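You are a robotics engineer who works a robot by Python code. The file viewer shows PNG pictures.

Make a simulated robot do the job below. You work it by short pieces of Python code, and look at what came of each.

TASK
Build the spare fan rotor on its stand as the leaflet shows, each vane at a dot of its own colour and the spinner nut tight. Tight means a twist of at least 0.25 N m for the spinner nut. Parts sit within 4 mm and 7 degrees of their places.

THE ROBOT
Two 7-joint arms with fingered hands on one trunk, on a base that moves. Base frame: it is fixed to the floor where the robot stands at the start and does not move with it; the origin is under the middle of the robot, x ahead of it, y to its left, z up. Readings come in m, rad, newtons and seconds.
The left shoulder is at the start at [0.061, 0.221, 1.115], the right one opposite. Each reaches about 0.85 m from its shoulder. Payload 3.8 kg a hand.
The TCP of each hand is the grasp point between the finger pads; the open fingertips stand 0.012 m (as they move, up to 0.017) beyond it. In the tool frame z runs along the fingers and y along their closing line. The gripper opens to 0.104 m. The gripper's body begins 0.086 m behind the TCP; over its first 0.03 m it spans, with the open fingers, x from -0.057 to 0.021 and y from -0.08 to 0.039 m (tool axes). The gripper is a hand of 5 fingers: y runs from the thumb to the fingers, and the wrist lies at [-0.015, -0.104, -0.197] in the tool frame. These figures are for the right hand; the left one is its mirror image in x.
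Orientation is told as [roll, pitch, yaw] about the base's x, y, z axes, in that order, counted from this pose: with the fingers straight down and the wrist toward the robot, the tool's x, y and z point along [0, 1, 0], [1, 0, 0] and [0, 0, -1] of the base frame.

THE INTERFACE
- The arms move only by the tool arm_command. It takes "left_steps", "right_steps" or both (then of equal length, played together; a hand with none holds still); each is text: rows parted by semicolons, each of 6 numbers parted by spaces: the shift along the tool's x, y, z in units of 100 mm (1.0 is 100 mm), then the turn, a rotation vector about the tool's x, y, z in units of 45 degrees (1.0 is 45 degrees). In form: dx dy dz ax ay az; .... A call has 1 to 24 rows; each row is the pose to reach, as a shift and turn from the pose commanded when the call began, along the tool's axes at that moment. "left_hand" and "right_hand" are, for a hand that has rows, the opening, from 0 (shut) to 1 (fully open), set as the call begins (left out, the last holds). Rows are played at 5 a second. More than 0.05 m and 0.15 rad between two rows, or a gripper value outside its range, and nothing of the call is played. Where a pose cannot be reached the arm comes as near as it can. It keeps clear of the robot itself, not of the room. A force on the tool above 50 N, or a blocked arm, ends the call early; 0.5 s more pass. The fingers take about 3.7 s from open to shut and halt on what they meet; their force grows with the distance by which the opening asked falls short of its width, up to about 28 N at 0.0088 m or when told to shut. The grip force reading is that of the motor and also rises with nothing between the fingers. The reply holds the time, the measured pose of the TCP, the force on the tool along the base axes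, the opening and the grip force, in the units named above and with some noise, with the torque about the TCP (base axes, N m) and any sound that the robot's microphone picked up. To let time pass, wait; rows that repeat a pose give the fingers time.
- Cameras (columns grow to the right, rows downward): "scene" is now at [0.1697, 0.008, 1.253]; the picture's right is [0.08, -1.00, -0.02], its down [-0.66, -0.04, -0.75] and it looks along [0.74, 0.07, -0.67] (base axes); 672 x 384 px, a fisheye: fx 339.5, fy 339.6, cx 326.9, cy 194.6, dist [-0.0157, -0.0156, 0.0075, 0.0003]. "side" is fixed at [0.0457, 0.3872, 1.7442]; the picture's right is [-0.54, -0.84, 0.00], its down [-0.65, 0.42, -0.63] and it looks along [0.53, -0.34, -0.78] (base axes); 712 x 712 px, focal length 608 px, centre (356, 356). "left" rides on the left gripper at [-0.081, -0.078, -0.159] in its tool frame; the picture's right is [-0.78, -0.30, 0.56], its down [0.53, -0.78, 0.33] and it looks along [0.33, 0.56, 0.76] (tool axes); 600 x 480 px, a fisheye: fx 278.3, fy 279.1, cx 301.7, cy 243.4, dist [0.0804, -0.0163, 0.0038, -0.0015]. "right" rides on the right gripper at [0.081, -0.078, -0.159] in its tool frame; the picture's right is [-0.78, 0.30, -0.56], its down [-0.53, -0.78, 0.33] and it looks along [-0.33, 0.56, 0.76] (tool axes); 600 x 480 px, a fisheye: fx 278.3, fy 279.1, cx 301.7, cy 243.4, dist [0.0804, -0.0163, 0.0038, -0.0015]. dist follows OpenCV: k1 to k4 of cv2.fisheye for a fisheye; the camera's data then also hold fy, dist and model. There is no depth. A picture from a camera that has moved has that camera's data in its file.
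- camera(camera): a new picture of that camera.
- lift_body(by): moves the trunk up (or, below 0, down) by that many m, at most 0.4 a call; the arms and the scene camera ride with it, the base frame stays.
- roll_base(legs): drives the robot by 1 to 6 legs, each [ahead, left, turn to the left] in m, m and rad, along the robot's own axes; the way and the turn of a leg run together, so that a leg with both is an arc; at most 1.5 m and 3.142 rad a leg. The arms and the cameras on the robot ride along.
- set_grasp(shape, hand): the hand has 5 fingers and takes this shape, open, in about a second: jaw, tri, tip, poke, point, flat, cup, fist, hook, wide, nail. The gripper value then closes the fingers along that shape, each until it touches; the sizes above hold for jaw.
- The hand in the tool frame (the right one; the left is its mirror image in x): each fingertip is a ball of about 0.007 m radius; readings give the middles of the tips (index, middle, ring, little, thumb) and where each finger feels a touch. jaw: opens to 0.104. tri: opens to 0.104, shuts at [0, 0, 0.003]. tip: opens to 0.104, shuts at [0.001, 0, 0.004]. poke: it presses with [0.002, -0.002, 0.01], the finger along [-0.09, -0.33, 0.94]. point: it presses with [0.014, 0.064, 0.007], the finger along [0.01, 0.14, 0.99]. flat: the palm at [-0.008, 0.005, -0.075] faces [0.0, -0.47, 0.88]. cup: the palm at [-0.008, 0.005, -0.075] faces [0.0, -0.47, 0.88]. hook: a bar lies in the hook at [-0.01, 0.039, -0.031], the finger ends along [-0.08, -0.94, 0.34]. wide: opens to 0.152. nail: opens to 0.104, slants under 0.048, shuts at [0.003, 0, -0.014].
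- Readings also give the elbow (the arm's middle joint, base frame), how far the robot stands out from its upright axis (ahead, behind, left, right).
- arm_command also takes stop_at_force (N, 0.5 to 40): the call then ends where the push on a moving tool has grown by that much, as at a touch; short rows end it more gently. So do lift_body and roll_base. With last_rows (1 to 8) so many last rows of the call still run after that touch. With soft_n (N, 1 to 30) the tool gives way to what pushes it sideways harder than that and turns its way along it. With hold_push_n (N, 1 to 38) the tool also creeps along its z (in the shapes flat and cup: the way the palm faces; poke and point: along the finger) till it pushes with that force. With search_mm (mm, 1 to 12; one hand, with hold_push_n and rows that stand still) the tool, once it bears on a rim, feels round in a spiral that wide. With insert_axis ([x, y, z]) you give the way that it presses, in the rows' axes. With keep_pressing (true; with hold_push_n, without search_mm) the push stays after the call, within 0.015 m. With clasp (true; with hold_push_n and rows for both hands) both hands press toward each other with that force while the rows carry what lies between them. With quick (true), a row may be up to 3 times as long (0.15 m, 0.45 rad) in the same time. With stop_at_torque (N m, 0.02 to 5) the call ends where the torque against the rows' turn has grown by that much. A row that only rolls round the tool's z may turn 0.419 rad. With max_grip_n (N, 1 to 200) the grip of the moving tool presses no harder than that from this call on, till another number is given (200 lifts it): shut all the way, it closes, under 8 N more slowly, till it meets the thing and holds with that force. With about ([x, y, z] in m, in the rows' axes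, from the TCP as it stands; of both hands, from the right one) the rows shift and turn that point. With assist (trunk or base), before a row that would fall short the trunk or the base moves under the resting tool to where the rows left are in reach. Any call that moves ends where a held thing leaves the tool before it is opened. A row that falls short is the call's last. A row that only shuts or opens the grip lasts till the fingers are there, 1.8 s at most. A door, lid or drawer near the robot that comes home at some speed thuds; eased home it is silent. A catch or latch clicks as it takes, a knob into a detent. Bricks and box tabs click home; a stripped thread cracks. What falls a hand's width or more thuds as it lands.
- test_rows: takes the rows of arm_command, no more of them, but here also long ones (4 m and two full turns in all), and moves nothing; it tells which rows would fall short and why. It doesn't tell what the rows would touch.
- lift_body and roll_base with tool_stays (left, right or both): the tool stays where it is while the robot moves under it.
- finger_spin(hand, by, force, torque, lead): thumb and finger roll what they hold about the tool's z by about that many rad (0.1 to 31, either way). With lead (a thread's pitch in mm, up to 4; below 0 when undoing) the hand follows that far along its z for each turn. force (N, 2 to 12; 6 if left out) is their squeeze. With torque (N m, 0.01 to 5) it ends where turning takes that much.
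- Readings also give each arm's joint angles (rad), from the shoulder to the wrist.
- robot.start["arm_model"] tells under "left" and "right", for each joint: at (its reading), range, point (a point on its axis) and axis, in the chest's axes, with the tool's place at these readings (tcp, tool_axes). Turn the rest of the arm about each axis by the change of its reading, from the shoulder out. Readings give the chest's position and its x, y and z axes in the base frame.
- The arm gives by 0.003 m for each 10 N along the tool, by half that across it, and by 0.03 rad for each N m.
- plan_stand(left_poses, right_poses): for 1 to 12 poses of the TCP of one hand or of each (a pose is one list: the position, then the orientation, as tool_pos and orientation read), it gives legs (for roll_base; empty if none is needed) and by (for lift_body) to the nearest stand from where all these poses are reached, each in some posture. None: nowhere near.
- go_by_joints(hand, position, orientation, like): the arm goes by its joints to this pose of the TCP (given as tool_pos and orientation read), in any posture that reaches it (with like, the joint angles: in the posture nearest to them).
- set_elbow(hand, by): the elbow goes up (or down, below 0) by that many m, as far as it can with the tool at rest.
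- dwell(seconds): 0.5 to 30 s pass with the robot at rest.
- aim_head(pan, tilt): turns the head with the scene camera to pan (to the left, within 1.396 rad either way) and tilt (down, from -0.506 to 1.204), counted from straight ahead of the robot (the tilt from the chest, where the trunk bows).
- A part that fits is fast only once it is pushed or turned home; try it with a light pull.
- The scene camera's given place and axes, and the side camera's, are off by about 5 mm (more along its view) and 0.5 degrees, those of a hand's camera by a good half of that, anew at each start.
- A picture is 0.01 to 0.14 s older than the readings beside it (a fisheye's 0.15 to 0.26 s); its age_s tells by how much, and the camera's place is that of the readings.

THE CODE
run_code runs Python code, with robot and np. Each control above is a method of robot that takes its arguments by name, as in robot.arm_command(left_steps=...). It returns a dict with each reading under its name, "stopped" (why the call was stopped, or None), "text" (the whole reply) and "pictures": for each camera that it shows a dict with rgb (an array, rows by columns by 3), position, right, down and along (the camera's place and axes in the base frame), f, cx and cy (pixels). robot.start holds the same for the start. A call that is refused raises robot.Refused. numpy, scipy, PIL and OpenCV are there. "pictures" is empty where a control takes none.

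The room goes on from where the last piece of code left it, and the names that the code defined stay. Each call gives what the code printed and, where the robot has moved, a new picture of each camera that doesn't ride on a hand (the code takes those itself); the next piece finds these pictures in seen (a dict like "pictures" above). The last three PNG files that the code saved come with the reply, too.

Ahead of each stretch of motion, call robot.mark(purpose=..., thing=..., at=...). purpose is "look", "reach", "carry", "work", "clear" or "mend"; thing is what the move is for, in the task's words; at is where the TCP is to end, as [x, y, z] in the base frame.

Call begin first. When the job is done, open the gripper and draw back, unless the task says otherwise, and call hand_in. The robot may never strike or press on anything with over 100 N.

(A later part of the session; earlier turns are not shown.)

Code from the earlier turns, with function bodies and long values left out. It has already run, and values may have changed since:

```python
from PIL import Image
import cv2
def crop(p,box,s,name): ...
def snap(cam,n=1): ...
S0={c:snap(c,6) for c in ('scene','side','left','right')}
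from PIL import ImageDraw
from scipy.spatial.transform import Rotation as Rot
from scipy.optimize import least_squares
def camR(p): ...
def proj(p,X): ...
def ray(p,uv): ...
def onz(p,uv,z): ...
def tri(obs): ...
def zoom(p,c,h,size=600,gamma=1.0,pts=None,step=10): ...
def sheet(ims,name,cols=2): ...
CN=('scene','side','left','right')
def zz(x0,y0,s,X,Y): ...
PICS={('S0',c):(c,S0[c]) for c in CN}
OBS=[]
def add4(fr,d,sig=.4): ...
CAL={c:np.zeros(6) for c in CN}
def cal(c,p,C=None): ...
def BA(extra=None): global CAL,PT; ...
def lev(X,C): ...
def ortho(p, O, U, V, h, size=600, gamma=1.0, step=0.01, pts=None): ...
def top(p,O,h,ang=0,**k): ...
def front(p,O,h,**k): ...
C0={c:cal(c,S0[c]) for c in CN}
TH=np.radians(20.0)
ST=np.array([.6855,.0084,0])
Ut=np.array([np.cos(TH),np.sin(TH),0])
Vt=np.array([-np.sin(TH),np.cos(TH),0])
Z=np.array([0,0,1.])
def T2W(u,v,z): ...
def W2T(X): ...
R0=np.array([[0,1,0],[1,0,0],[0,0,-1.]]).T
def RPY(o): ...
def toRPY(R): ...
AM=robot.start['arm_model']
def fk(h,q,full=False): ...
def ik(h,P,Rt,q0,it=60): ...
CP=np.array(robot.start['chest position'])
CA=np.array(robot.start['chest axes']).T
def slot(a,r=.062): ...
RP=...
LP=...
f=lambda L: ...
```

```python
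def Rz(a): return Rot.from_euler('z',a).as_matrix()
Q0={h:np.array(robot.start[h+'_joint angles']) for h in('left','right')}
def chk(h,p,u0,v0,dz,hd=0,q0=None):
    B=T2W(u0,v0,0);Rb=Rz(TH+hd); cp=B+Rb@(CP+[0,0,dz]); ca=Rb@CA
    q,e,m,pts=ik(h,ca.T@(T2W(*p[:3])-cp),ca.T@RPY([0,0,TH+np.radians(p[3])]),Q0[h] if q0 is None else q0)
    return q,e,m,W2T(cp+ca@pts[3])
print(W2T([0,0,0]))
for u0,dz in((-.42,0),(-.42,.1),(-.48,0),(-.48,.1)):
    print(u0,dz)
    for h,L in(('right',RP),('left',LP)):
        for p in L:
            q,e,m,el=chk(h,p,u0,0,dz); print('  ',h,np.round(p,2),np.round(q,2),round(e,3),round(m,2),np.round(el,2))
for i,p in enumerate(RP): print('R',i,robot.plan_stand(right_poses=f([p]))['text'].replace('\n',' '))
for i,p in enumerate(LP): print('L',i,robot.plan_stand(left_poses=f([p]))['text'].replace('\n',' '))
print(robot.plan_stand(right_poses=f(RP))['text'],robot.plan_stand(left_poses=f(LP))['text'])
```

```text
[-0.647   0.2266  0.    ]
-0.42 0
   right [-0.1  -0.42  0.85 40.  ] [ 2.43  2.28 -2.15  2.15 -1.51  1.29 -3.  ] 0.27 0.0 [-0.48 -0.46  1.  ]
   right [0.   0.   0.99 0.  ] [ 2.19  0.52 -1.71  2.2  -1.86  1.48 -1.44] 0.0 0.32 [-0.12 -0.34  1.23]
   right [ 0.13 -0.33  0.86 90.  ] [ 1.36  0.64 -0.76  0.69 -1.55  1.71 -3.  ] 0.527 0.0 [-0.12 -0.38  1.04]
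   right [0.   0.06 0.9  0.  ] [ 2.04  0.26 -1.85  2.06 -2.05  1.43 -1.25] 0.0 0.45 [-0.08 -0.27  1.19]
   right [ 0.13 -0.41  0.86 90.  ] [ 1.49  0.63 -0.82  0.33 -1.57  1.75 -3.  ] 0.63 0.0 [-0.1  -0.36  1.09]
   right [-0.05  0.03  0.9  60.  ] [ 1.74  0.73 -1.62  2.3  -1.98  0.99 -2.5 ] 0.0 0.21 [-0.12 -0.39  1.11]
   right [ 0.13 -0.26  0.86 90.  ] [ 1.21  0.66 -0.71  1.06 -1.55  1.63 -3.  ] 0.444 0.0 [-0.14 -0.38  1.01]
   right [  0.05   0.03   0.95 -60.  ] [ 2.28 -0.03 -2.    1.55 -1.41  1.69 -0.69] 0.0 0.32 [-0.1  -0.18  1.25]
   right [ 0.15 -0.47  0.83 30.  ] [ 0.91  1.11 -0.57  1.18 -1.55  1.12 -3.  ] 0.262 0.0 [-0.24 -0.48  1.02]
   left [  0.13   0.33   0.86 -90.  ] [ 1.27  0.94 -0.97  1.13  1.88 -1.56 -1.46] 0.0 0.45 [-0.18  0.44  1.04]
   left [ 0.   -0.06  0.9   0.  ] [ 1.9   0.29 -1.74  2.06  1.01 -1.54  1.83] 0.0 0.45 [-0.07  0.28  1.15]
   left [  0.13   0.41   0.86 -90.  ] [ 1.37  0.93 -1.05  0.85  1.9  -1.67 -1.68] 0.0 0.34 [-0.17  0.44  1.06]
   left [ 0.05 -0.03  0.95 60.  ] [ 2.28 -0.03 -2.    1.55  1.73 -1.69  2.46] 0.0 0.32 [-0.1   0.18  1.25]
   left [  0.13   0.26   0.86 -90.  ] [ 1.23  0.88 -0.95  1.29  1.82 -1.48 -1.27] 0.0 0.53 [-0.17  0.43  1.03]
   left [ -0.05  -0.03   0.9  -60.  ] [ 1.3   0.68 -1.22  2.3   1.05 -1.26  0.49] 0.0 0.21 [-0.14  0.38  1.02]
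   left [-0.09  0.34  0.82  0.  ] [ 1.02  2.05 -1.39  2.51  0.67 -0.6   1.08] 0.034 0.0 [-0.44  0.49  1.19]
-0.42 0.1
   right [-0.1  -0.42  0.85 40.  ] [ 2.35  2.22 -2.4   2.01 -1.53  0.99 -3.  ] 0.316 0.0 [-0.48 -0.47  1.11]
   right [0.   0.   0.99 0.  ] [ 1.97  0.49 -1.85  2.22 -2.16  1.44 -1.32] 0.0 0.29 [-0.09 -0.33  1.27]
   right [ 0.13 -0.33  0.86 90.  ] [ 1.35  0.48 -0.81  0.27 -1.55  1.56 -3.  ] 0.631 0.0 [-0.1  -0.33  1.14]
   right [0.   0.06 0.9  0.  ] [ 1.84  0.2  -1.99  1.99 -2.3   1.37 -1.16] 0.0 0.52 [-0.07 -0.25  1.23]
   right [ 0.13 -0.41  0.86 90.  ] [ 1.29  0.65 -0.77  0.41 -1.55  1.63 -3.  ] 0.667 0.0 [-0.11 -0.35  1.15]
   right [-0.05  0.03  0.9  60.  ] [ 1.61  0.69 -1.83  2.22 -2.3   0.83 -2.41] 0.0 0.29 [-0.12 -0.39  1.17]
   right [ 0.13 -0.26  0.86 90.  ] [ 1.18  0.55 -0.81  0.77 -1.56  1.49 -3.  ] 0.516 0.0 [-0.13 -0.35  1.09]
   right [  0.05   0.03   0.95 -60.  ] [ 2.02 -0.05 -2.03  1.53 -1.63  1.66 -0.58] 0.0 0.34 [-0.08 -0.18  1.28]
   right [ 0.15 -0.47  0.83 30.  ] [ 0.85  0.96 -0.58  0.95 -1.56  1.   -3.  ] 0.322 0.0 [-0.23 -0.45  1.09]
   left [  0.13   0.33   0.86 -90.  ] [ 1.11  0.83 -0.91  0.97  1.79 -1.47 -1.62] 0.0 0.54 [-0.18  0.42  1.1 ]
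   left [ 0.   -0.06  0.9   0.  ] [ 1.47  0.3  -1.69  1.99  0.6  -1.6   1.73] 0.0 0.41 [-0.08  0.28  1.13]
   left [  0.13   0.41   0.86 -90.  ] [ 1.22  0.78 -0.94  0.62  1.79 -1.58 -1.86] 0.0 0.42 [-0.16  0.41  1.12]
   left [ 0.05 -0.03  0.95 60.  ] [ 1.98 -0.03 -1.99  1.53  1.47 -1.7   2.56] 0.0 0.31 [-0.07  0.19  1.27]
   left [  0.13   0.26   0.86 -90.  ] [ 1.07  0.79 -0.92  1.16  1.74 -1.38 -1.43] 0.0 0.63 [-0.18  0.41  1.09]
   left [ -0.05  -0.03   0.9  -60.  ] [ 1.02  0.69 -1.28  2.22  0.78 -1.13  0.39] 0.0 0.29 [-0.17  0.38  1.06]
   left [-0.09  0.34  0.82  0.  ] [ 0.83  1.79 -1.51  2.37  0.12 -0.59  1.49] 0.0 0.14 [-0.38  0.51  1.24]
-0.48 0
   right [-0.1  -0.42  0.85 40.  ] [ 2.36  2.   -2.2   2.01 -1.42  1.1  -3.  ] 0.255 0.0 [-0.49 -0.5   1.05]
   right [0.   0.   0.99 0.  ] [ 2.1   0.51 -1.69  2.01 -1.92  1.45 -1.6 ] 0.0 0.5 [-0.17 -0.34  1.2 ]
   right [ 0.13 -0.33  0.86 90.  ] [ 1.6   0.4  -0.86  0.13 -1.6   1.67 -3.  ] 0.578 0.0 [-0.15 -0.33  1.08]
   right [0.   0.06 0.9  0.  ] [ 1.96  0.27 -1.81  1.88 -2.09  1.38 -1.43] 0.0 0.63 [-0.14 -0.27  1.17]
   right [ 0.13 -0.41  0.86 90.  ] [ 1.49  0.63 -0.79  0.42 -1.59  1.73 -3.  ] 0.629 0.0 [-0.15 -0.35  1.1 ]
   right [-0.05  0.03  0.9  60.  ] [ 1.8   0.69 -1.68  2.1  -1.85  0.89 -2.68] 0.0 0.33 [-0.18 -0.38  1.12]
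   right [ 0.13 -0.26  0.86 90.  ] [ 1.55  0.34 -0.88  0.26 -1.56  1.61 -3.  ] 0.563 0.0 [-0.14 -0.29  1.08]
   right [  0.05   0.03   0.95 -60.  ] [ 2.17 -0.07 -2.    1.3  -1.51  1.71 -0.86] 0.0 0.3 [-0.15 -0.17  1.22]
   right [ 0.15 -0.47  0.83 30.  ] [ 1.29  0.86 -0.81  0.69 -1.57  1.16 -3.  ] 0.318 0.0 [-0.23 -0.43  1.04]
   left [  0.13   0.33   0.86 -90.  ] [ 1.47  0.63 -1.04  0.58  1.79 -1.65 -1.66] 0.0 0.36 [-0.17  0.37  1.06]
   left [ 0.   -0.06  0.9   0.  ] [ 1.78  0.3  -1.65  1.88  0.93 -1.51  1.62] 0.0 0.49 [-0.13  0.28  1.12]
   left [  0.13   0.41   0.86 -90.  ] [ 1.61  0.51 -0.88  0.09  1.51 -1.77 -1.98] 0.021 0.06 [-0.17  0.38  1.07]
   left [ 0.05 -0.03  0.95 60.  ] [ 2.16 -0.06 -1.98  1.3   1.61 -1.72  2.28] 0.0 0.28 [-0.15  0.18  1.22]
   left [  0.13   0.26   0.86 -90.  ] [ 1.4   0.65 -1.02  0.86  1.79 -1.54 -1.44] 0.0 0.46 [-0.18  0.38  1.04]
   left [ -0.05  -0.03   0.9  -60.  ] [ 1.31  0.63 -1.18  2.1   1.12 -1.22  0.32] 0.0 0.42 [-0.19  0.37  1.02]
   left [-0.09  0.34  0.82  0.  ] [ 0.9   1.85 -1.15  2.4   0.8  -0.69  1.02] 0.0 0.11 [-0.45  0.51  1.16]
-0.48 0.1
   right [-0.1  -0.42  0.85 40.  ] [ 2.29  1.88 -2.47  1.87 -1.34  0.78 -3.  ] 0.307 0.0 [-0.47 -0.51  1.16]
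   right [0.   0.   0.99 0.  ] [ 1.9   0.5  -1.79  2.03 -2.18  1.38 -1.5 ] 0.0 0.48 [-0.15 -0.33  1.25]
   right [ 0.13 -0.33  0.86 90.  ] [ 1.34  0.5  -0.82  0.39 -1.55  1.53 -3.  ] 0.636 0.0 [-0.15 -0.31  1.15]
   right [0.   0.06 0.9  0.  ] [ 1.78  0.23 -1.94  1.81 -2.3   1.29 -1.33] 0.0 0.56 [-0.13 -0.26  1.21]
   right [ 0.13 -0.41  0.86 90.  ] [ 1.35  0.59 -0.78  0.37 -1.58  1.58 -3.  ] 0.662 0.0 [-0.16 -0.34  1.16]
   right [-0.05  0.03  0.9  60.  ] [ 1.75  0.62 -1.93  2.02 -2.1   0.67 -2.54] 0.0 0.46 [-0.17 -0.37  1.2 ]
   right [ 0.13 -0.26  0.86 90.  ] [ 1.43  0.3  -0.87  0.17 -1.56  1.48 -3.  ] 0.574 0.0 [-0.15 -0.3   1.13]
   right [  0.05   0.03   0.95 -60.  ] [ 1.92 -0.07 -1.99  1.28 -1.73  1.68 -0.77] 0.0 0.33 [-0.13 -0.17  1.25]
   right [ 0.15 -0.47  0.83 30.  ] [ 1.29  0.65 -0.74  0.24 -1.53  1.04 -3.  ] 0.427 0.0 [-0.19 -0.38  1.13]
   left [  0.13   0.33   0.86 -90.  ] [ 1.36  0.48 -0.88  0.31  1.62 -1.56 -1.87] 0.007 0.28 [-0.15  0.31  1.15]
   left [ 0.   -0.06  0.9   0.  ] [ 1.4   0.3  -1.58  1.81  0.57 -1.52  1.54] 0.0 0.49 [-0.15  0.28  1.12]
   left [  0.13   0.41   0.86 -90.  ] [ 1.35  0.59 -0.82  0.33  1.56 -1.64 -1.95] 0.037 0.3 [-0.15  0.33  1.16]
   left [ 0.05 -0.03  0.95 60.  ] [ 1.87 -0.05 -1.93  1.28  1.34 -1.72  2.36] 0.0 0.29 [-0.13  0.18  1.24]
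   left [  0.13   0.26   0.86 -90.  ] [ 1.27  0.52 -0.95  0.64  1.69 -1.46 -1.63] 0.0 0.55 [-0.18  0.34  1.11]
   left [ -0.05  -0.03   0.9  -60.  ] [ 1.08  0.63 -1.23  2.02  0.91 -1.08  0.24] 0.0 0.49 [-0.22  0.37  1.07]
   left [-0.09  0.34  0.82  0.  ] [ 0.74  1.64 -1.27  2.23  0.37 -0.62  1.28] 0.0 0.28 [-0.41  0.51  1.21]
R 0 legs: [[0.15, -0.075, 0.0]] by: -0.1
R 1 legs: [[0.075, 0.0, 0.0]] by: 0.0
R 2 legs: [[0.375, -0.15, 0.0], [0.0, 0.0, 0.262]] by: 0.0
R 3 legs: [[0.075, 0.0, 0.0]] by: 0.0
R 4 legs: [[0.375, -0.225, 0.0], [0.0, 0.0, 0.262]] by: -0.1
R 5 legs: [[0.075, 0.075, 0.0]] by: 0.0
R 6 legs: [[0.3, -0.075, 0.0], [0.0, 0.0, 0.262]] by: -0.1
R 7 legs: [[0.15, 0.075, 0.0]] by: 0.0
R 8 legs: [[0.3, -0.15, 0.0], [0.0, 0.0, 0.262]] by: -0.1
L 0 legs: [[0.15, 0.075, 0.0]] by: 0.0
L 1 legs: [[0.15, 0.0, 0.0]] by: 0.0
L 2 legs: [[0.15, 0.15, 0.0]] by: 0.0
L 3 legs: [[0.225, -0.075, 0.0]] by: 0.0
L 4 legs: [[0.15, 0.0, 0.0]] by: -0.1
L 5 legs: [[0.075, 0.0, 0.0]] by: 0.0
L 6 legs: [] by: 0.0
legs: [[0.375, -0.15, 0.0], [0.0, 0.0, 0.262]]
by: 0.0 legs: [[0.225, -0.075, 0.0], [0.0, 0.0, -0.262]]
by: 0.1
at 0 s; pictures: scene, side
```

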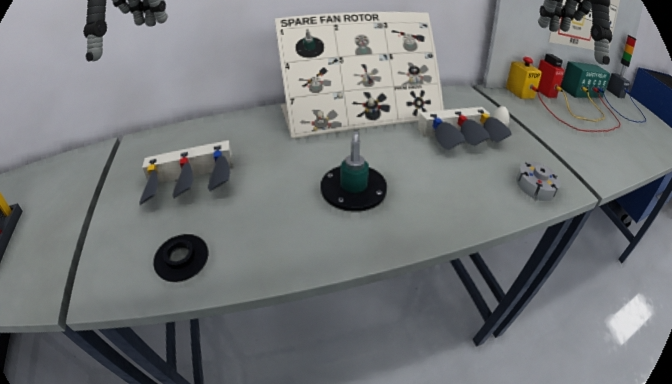

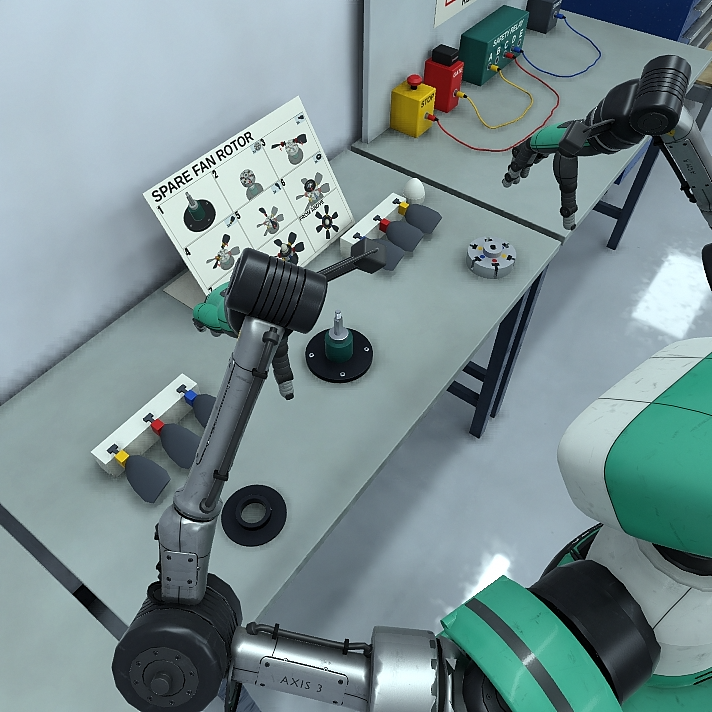

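```python
QF=np.array([1.3,.9,-1.0,1.8,1.3,-1.2,0.])
RP=[(-.103,-.416,.85,40),(-.103,-.416,.85,60),(-.103,-.416,.96,60),(0,0,.99,0),(0,0,.99,20),(0,0,.91,20),(.133,-.334,.855,90),(*slot(90),.9,0),(.133,-.41,.855,90),(.133,-.41,.95,90),(*slot(150),.9,60),(.133,-.258,.855,90),(*slot(30),.95,-60),(.16,-.505,.83,0),(.16,-.505,.83,-20),(0,0,.93,80),(0,0,.93,-60)]
LP=[(.133,.41,.855,-90),(.133,.41,.95,-90),(-.087,.34,.825,-50),(0,0,.92,-30)]
for u0,dz in((-.44,0),):
    for h,L in(('right',RP),('left',LP)):
        for p in L:
            q,e,m,el=chk(h,p,u0,0,dz,q0=QF); print('  ',h,np.round(p,2),np.round(q,2),round(e,3),round(m,2),np.round(el,2))
# where the bench edge would come to lie against the robot
L=np.array([[.24,y,z] for y in np.linspace(-.3,.3,40) for z in (.815,.78)])
Lf=np.array([[x,y,z] for x in (.3,) for y in np.linspace(-.3,.3,20) for z in (0.3,)])
sheet([zoom(C0['side'],(500,500),212,pts=proj(C0['side'],np.r_[L,Lf]),step=50),zoom(C0['left'],(480,360),120,pts=proj(C0['left'],np.r_[L,Lf]),step=50),zoom(C0['right'],(120,360),120,pts=proj(C0['right'],np.r_[L,Lf]),step=50)],'a.png')
```

```text
right [-0.1  -0.42  0.85 40.  ] [ 1.39  2.06 -1.54  2.15  2.08 -0.76 -0.91] 0.0 0.37 [-0.48 -0.49  1.16]
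   right [-0.1  -0.42  0.85 60.  ] [ 1.41  1.96 -1.53  2.01  2.22 -0.99 -1.27] 0.0 0.5 [-0.46 -0.5   1.14]
   right [-0.1  -0.42  0.96 60.  ] [ 1.58  1.99 -1.33  2.03  2.23 -1.28 -1.07] 0.0 0.49 [-0.47 -0.5   1.14]
   right [0.   0.   0.99 0.  ] [ 2.08  0.53 -1.64  2.14  1.22 -1.53  1.62] 0.0 0.38 [-0.13 -0.34  1.2 ]
   right [ 0.    0.    0.99 20.  ] [ 1.83  0.65 -1.42  2.18  1.14 -1.45  1.19] 0.0 0.34 [-0.13 -0.37  1.14]
   right [ 0.    0.    0.91 20.  ] [ 1.54  0.65 -1.4   2.2   0.86 -1.45  1.18] 0.0 0.31 [-0.13 -0.37  1.07]
   right [ 0.13 -0.33  0.86 90.  ] [ 1.37  0.87 -1.07  0.99  1.9  -1.57 -1.51] 0.0 0.44 [-0.18 -0.43  1.05]
   right [0.   0.06 0.9  0.  ] [ 1.81  0.3  -1.67  2.    0.95 -1.56  1.73] 0.0 0.44 [-0.09 -0.28  1.13]
   right [ 0.13 -0.41  0.86 90.  ] [ 1.47  0.82 -1.13  0.64  1.9  -1.69 -1.75] 0.0 0.32 [-0.17 -0.42  1.07]
   right [ 0.13 -0.41  0.95 90.  ] [ 1.7   0.85 -1.29  0.68  2.01 -1.79 -1.65] 0.0 0.22 [-0.17 -0.42  1.11]
   right [-0.05  0.03  0.9  60.  ] [ 1.33  0.68 -1.23  2.24  1.08 -1.23  0.44] 0.0 0.28 [-0.15 -0.38  1.02]
   right [ 0.13 -0.26  0.86 90.  ] [ 1.32  0.83 -1.04  1.17  1.85 -1.48 -1.32] 0.0 0.53 [-0.18 -0.42  1.04]
   right [  0.05   0.03   0.95 -60.  ] [ 2.24 -0.04 -1.99  1.48  1.69 -1.71  2.4 ] 0.0 0.3 [-0.12 -0.18  1.24]
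   right [ 0.16 -0.5   0.83  0.  ] [ 1.05  1.21 -0.89  1.27  1.36 -0.88 -0.02] 0.0 1.13 [-0.27 -0.49  1.05]
   right [  0.16  -0.5    0.83 -20.  ] [ 1.08  1.21 -0.94  1.38  1.03 -0.95  0.56] 0.0 1.06 [-0.27 -0.49  1.05]
   right [ 0.    0.    0.93 80.  ] [ 1.38  0.69 -1.12  1.97  1.51 -1.23 -0.22] 0.0 0.55 [-0.15 -0.39  1.04]
   right [  0.     0.     0.93 -60.  ] [ 2.3   0.06 -2.02  1.78  1.72 -1.65  2.58] 0.0 0.35 [-0.12 -0.21  1.26]
   left [  0.13   0.41   0.86 -90.  ] [ 1.47  0.82 -1.13  0.64  1.9  -1.69 -1.75] 0.0 0.32 [-0.17  0.42  1.07]
   left [  0.13   0.41   0.95 -90.  ] [ 1.7   0.85 -1.29  0.68  2.01 -1.79 -1.65] 0.0 0.22 [-0.17  0.42  1.11]
   left [ -0.09   0.34   0.82 -50.  ] [ 1.09  1.91 -1.34  2.22  2.03 -0.62 -0.87] 0.0 0.29 [-0.43  0.51  1.16]
   left [  0.     0.     0.92 -30.  ] [ 1.49  0.69 -1.31  2.2   0.93 -1.38  0.95] 0.0 0.31 [-0.14  0.38  1.06]
at 0 s; pictures: a.png
```

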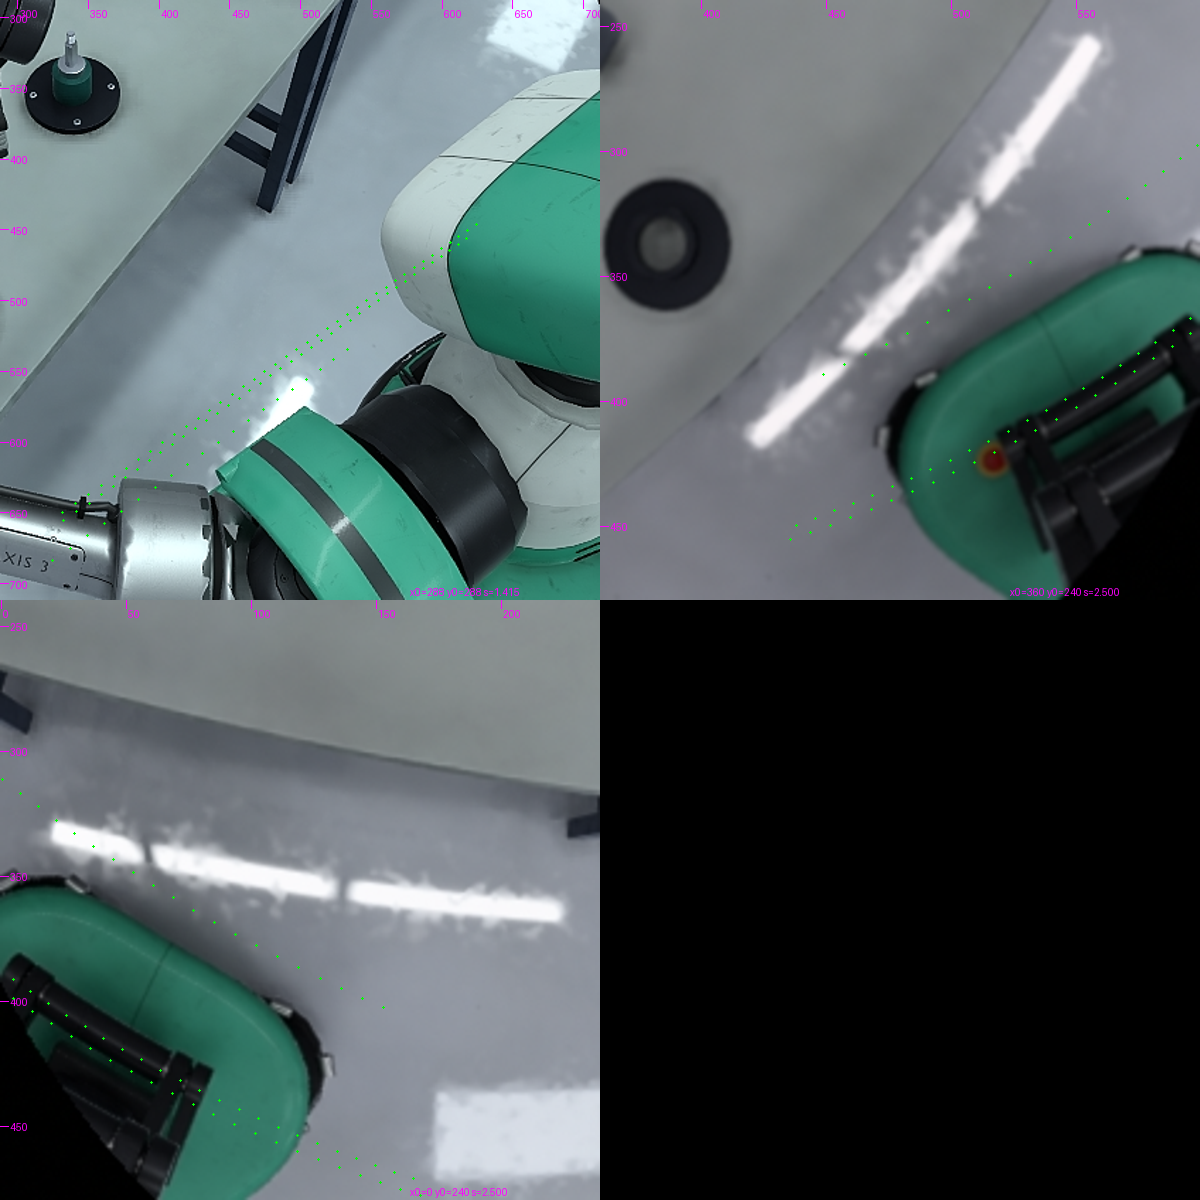

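```python
print(tri([(C0['left'],(522.7,414.3)),(C0['right'],(6.3,386.7))]))
print(tri([(C0['left'],zz(360,240,2.5,1190,325)),(C0['right'],zz(0,240,2.5,203,1080))]))
print(tri([(C0['left'],zz(360,240,2.5,1040,315)),(C0['right'],zz(0,240,2.5,172,945))]))
```

```text
(array([0.1493, 0.1184, 0.45  ]), [array([0. , 0.1]), array([ 0. , -0.1])])
(array([ 0.1475, -0.123 ,  0.4463]), [array([0.1, 0.2]), array([ 0.1, -0.2])])
(array([ 0.229 , -0.0031,  0.2361]), [array([-0.8, -1.1]), array([-0.5,  1.3])])
at 0 s; pictures: none, as the robot has not moved
```

```python
B=T2W(-.44,0,0); th=TH
M=np.array([[np.sin(th),-(1-np.cos(th))],[1-np.cos(th),np.sin(th)]])/th
v=np.linalg.solve(M,B[:2]); print(B,v)
robot.mark(purpose='reach',thing='hub',at=list(B+Rz(TH)@np.array(robot.start['right_tool_pos'])))
r=robot.roll_base(legs=[[float(v[0]),float(v[1]),float(th)]]); print(r['text'])
S1={c:snap(c,6) for c in CN}
crop(S1['left'],(0,0,600,480),2,'a.png')
crop(S1['right'],(0,0,600,480),2,'b.png')
```

```text
[ 0.272  -0.1421  0.    ] [ 0.2445 -0.1881]
t: 3.1
left_tool_pos: [0.6329, 0.2472, 1.2012]
left_orientation: [0.0, 0.002, 0.346]
left_force: [0.1, -0.2, -0.1]
left_ft_torque: [0.02, 0.0, 0.0]
left_opening: 0.1037
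left_finger_force: 0.2
left_shape: jaw
left_fingertips: [[-0.0059, 0.0586, 0.0025], [0.0109, 0.0591, 0.004], [0.029, 0.0599, -0.0003], [0.0434, 0.057, -0.0193], [-0.0005, -0.0589, 0.0021]]
left_joint angles: [1.81, 0.908, -0.721, 1.869, 1.319, -2.011, 0.756]
left_elbow: [0.3632, 0.3643, 1.1501]
right_tool_pos: [0.8198, -0.1737, 1.2029]
right_orientation: [0.0, 0.001, 0.346]
right_force: [0.4, 0.1, -0.3]
right_ft_torque: [0.0, 0.0, -0.02]
right_opening: 0.1034
right_finger_force: 0.1
right_shape: jaw
right_fingertips: [[0.0061, 0.0574, 0.0028], [-0.0108, 0.0589, 0.0044], [-0.0278, 0.0594, -0.0002], [-0.0432, 0.0573, -0.019], [-0.0003, -0.0583, 0.0026]]
right_joint angles: [1.827, 0.798, -0.764, 1.756, -1.911, 1.99, -2.416]
right_elbow: [0.67, -0.4351, 1.1554]
trunk travel left (down, up): [-0.196, 0.26]
robot x, y, heading: [0.2715, -0.1379, 0.344]
stands out: [0.58, 0.346, 0.518, 0.497]
chest position: [0.2924, -0.1298, 1.1207]
chest axes: [[0.9259, 0.3333, -0.178], [-0.3386, 0.9409, 0.0004], [0.1677, 0.0599, 0.984]]
head pan, tilt: [0.086, 0.55]
at 3 s; pictures: scene, side, a.png, b.png
```

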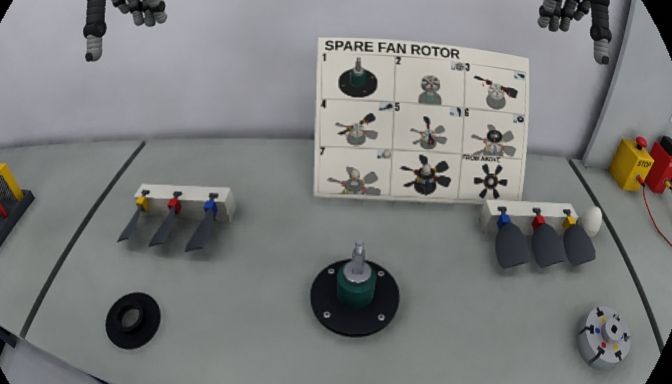

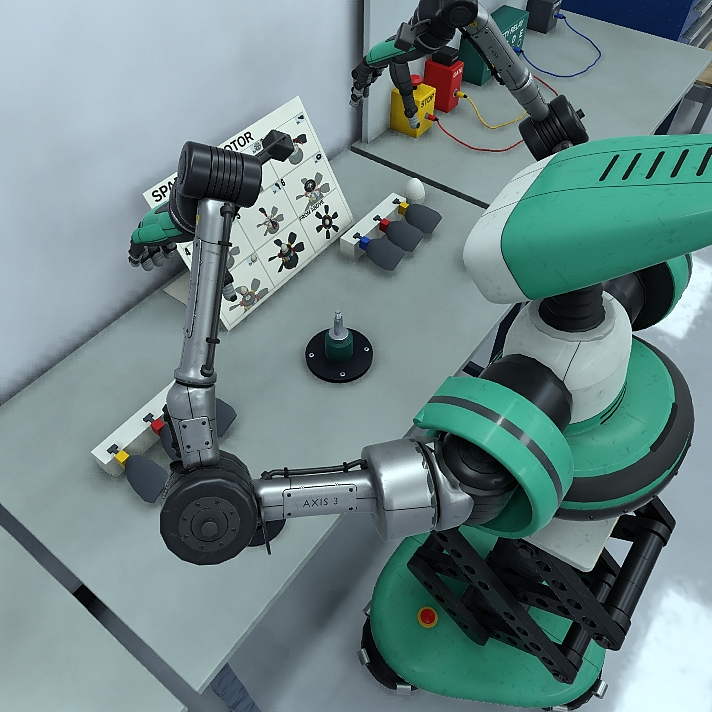

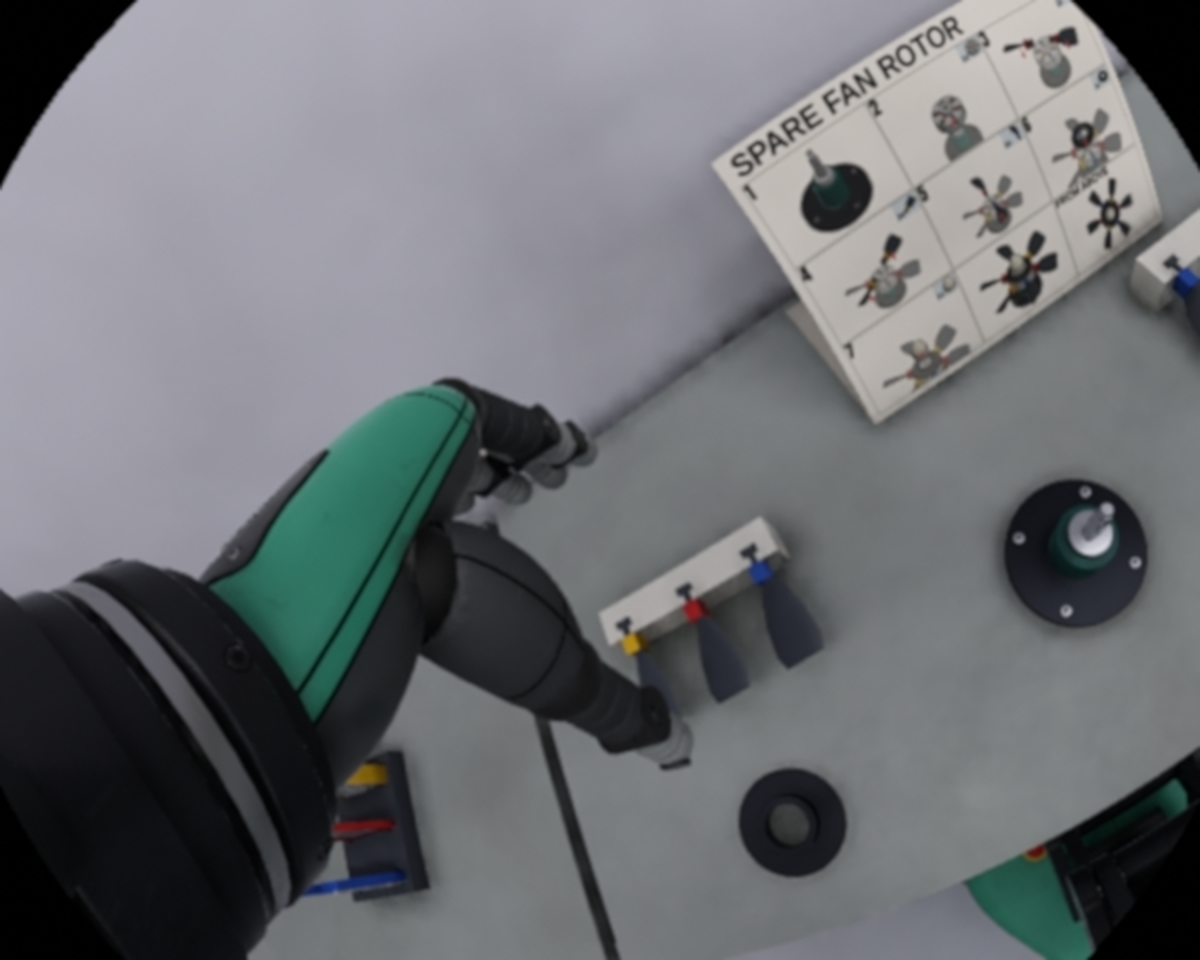

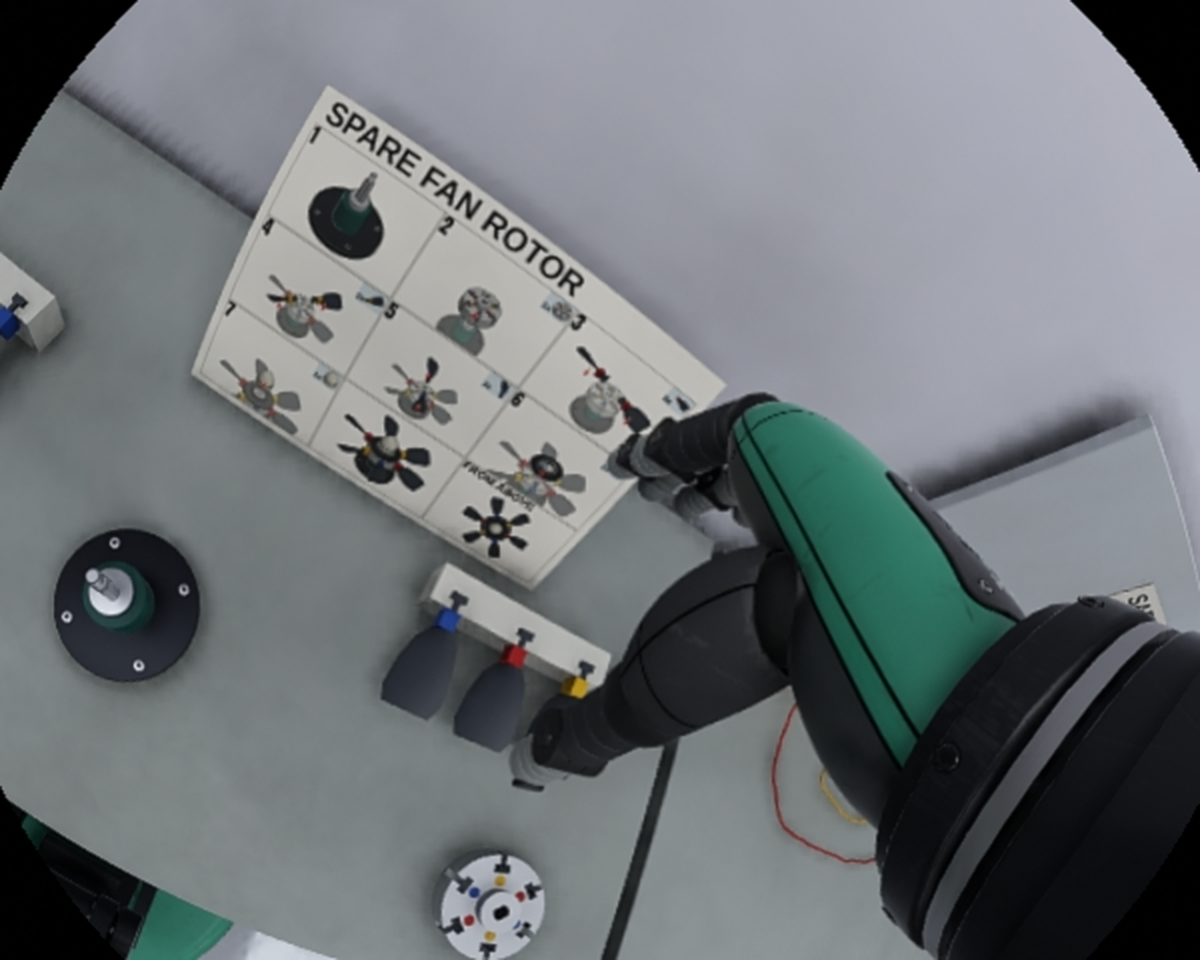

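```python
C1={c:cal(c,S1[c]) for c in CN}
for c in CN: PICS[('S1',c)]=(c,S1[c])
sheet([top(C1['right'],PT['hole'],.03),top(C1['scene'],PT['hole'],.03),top(C1['right'],PT['hole']-[0,0,.0136],.06),top(C1['scene'],PT['hole']-[0,0,.0136],.06)],'a.png')
def stretch(im,lo=60,hi=220):
    a=np.asarray(im).astype(float); return Image.fromarray(np.clip((a-lo)/(hi-lo)*255,0,255).astype(np.uint8))
sheet([stretch(zoom(C1[c],proj(C1[c],T2W(0,0,.905)),25)) for c in CN],'b.png')
O=(PT['lfTR']+PT['lfBL'])/2;U=PT['lfTR']-PT['lfTL'];U/=np.linalg.norm(U);V=PT['lfTL']-PT['lfBL'];V/=np.linalg.norm(V)
ortho(C1['right'],O,U,V,.22,1400,step=0).crop((0,200,1400,1200)).save('c.png')
```

```text
at 3 s; pictures: a.png, b.png, c.png
```

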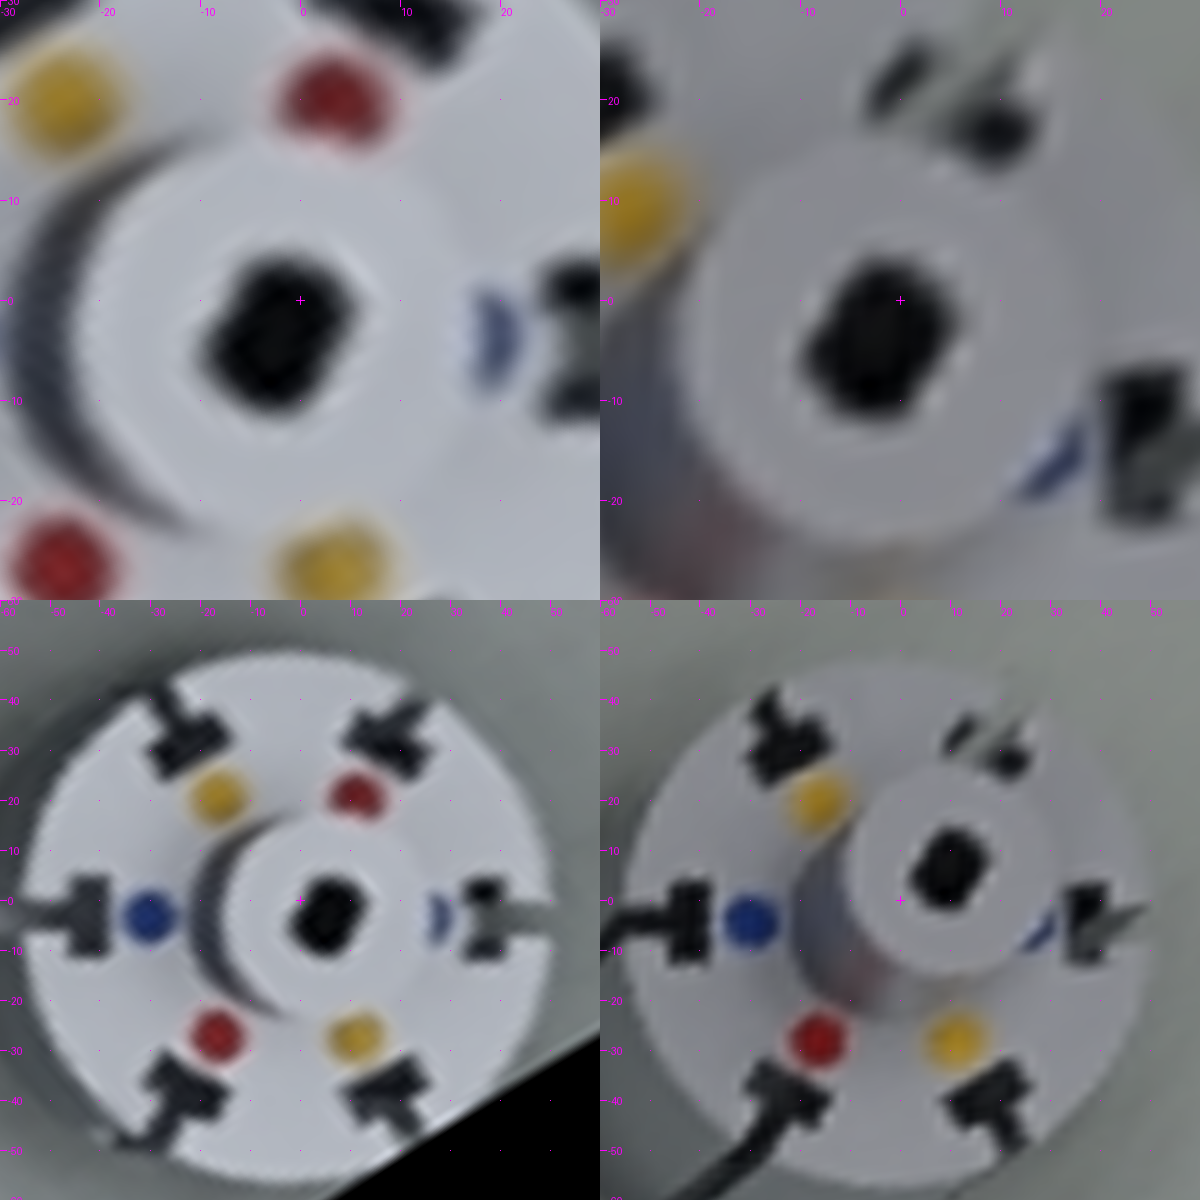

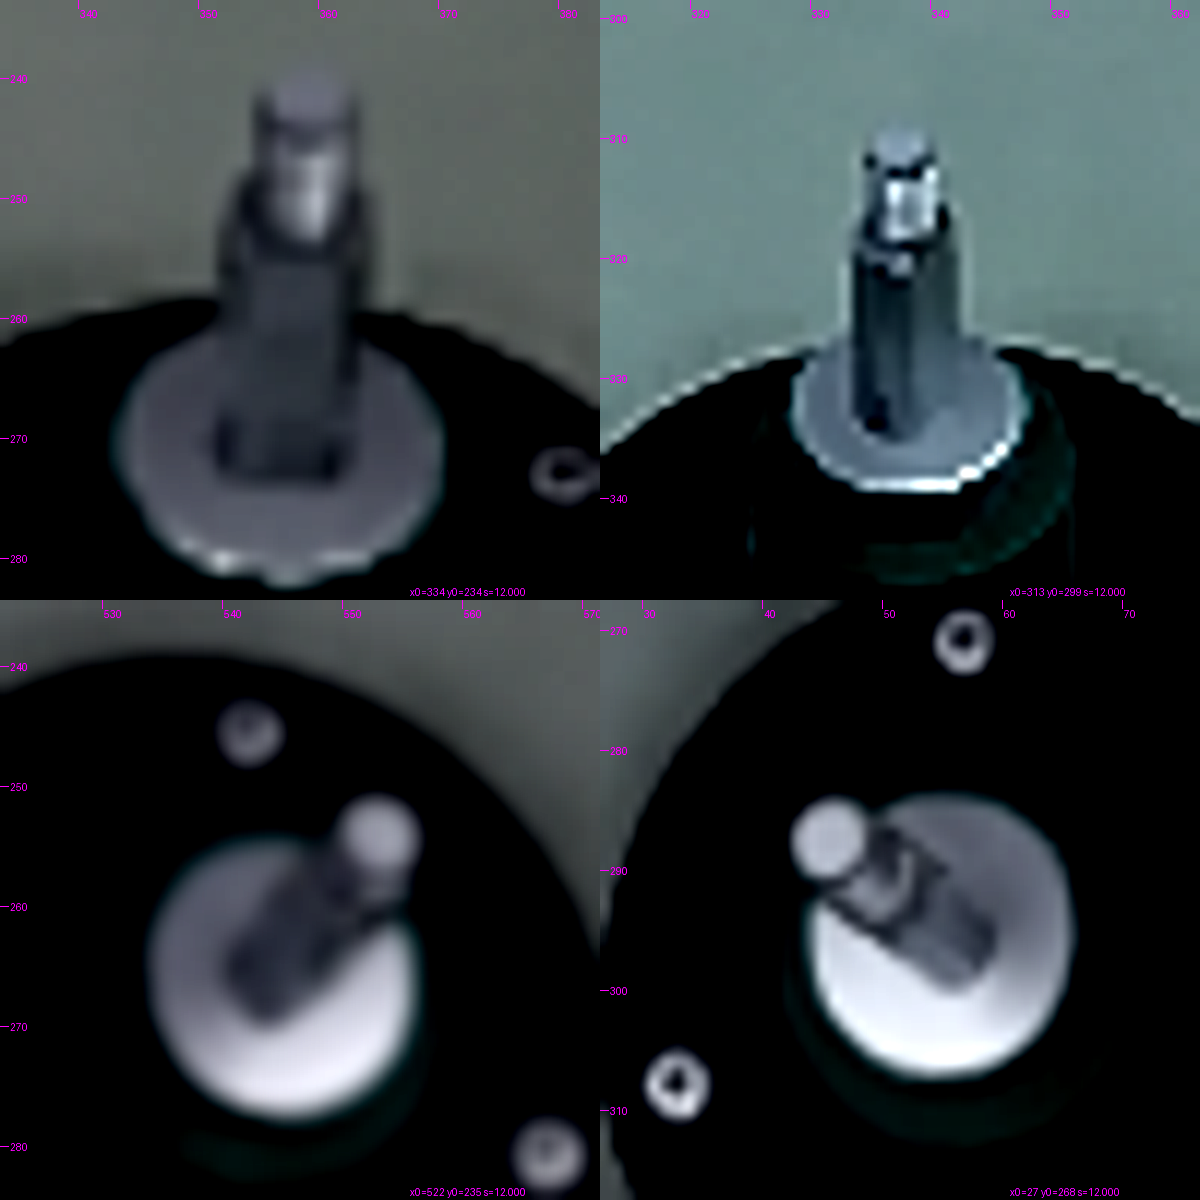

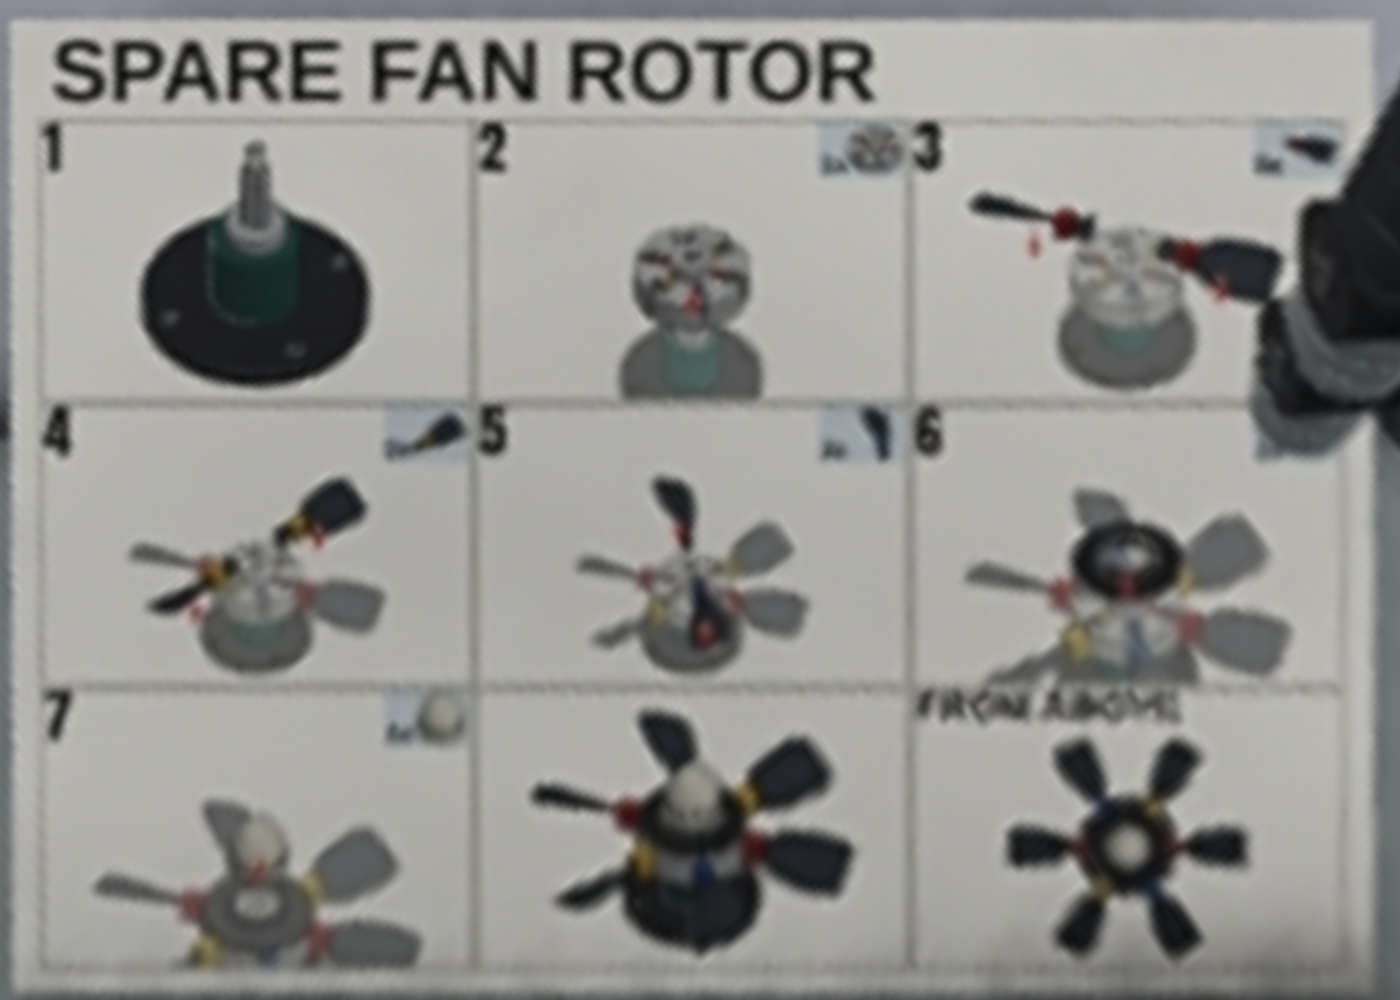

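```python
from scipy.optimize import minimize
from scipy.special import erf
def samp(p,X):
    uv=proj(p,X).astype(np.float32); return cv2.remap(p['rgb'].astype(np.float32),uv[...,0],uv[...,1],cv2.INTER_CUBIC)
def mmpp(p,O): return .001/np.sqrt(abs(np.linalg.det(proj(p,O+np.array([[.001,0,0],[0,.001,0]]))-proj(p,O))))
def sm(d,b): return .5*(1+erf(d/b/1.414))
def box(x,y,x0,x1,w,b): return (sm(x-x0,b)-sm(x-x1,b))*(sm(y+w/2,b)-sm(y-w/2,b))
def tT(x,y,b): return box(x,y,-.005,.005,.017,b)+box(x,y,.005,.03,.007,b)   # x = outward
def match(p,O,ang,tf,win,h=.02,rng=.006,rot=False):
    O=np.asarray(O,float); a=np.radians(ang); A=np.array([np.cos(a),np.sin(a),0]);Bv=np.array([-np.sin(a),np.cos(a),0])
    t=np.linspace(-h,h,61 if h<.03 else 141); x,y=np.meshgrid(t,t); W=win(x,y); T=tf(x,y,.7*mmpp(p,O))[W]; T=T-T.mean(); T/=np.linalg.norm(T)
    def c(d):
        w=d[2]/h*1e-3 if rot else 0; xx=x*np.cos(w)-y*np.sin(w)+d[0]*1e-3; yy=x*np.sin(w)+y*np.cos(w)+d[1]*1e-3
        I=samp(p,O+xx[...,None]*A+yy[...,None]*Bv)[W]; I=I-I.mean(0); return -np.linalg.norm(T@I)/(np.linalg.norm(I)+1e-9)
    g=np.arange(-rng,rng+1e-6,.0015)*1e3; n=3 if rot else 2
    d0=np.array(min(([i,j,0][:n] for i in g for j in g),key=c),float)
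    s=minimize(c,d0,method='Nelder-Mead',options=dict(xatol=.02,fatol=1e-5,initial_simplex=np.vstack([d0,d0+.7*np.eye(n)])))
    X=O+1e-3*(s.x[0]*A+s.x[1]*Bv)
    return (X,-s.fun,ang+np.degrees(s.x[2]/h*1e-3)) if rot else (X,-s.fun)
disc=lambda r:(lambda x,y,b: sm(r-np.hypot(x,y),b)); wd=lambda r:(lambda x,y:np.hypot(x,y)<r)
def feat(n,p,O,rng=.006):
    if n[0]=='s': return match(p,O,0,lambda x,y,b:disc(.0045)(x,y,b)-.7*disc(.002)(x,y,b),wd(.008),.01,rng)
    if n[1]=='T': return match(p,O,200,tT,lambda x,y:(x<.010)&(x>-.012)&(abs(y)<.015),.016,rng)
    if n=='hole': return match(p,O,150,lambda x,y,b:disc(.008)(x,y,b)*box(x,y,-1,1,.012,b),wd(.014),.015,rng)
    return match(p,O,0,disc(.0053),wd(.0075),.01,rng)
PT['sD']=T2W(.038,-.038,.8256)
FN=['sA','sB','sC','sD','hole','y1','y2','b1','r1','LTy','LTr','LTb','RTy','RTr','RTb']
def inpic(p,uv,m=6): return m<uv[0]<p['rgb'].shape[1]-m and m<uv[1]<p['rgb'].shape[0]-m
def auto(key,p,names,thr=.86,off=0,rng=.006):
    global OBS
    out=[]
    for n in names:
        if not inpic(p,proj(p,PT[n])): continue
        X,sc=feat(n,p,PT[n]+off,rng)
        if sc>thr:
            OBS=[o for o in OBS if not(o[0]==n and o[1]==key)]+[(n,key,proj(p,X),.25)]; out.append(f"{n}:{np.round((X-PT[n])[:2]*1e3,1)}/{sc:.2f}")
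    print(key,' '.join(out))
for c in CN: auto(('S0',c),C0[c],FN,rng=.0015)
for c in CN: auto(('S1',c),C1[c],FN,off=np.array([-.002,.002,0])*(c!='side'),rng=.003)
OBS+=[('tip',('S1','scene'),zz(334,234,12,308,93),.35),('tip',('S1','left'),zz(522,235,12,381,835),.3),('tip',('S1','right'),zz(27,268,12,830,839),.3)]
```

```text
('S0', 'scene') sA:[-0.8 -0.2]/0.94 sB:[-1.8 -0.1]/0.88 sC:[-2.3  0. ]/0.87 hole:[ 0.1 -0.4]/0.98 b1:[-0.8 -0.4]/0.89 LTy:[ 0.3 -0.4]/0.95 LTr:[0.7 0.3]/0.95 LTb:[0.4 0.2]/0.95 RTy:[0.3 0.2]/0.93 RTr:[0.9 0.2]/0.94 RTb:[1.5 0.4]/0.96
('S0', 'side') hole:[-0.2  0.1]/0.96 y2:[0.3 0.4]/0.87 b1:[-0.2 -0. ]/0.91 r1:[ 0.3 -0.2]/0.93 LTy:[-1.3  0.2]/0.92 LTr:[-1.   0.4]/0.92 LTb:[-1.1  0.2]/0.92 RTy:[-1.1  1.2]/0.88 RTr:[-0.9  0.4]/0.89 RTb:[-0.2  0.6]/0.89
('S0', 'left') sA:[-0.1 -0.3]/0.96 sB:[-1.  -0.8]/0.92 sC:[-0.6 -0.1]/0.97 hole:[ 0.1 -0.2]/0.99 LTy:[-1.   0.6]/0.99 LTr:[-0.3  0.4]/0.99 LTb:[-0.4 -0.2]/0.99 RTy:[-1.4  1.5]/0.97 RTr:[-1.3  0.6]/0.98 RTb:[-0.4  0.7]/0.99
('S0', 'right') sA:[-0.6 -0.5]/0.95 sB:[-0.2 -0.4]/0.95 sC:[-0.7 -0.4]/0.93 sD:[-0.1 -0.3]/0.94 hole:[-0.4 -0.3]/0.99 y2:[-0.2 -0.1]/0.93 b1:[-0.2  0.1]/0.93 r1:[-0.3 -0.1]/0.94 LTr:[-0.8 -0.4]/0.96 LTb:[-0.8 -0.3]/0.96 RTy:[0.5 0.8]/0.97 RTr:[0.  0.1]/0.98 RTb:[0.7 0.8]/0.98
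('S1', 'scene') sA:[-3.3  0.9]/0.96 sB:[-3.3  1.1]/0.95 sC:[-3.6  1.2]/0.95 sD:[-3.2  1. ]/0.97 hole:[-4.2  2. ]/0.99 y2:[-3.4  2.4]/0.87 b1:[-4.3  1.5]/0.95 r1:[-3.5  2. ]/0.96 LTy:[-3.6  0.5]/0.95 LTr:[-3.   0.8]/0.96 LTb:[-3.1  0.9]/0.96 RTy:[-5.1  3.1]/0.94 RTr:[-5.1  2.2]/0.95 RTb:[-4.   2.3]/0.97
('S1', 'side') LTy:[-1.3  0.3]/0.92 LTr:[-1.   0.4]/0.92 RTy:[-1.2  1.4]/0.88 RTr:[-0.9  0.4]/0.89 RTb:[-0.2  0.6]/0.89
('S1', 'left') sA:[-3.8 -1.3]/0.95 sB:[-3.6 -1.5]/0.95 sC:[-3.7 -1.2]/0.96 sD:[-3.6 -1.1]/0.95 LTy:[-5.6 -2.2]/0.99 LTr:[-5.4 -2.1]/0.99 LTb:[-5.3 -1.9]/0.99 RTb:[-5.6  0.9]/0.98
('S1', 'right') sA:[-0.8  0.4]/0.97 sB:[-0.6  0.7]/0.97 sC:[-1.   1.1]/0.96 sD:[-0.9  0.6]/0.96 hole:[-3.6  2.2]/0.99 y1:[-3.2  1.8]/0.89 y2:[-2.9  2.4]/0.92 b1:[-3.3  2.2]/0.95 r1:[-2.7  2.2]/0.98 LTb:[-2.3 -0.7]/0.95 RTy:[-4.1  2.4]/0.98 RTr:[-3.8  1.7]/0.99 RTb:[-3.3  1.8]/0.99
at 3 s; pictures: none, as the robot has not moved
```

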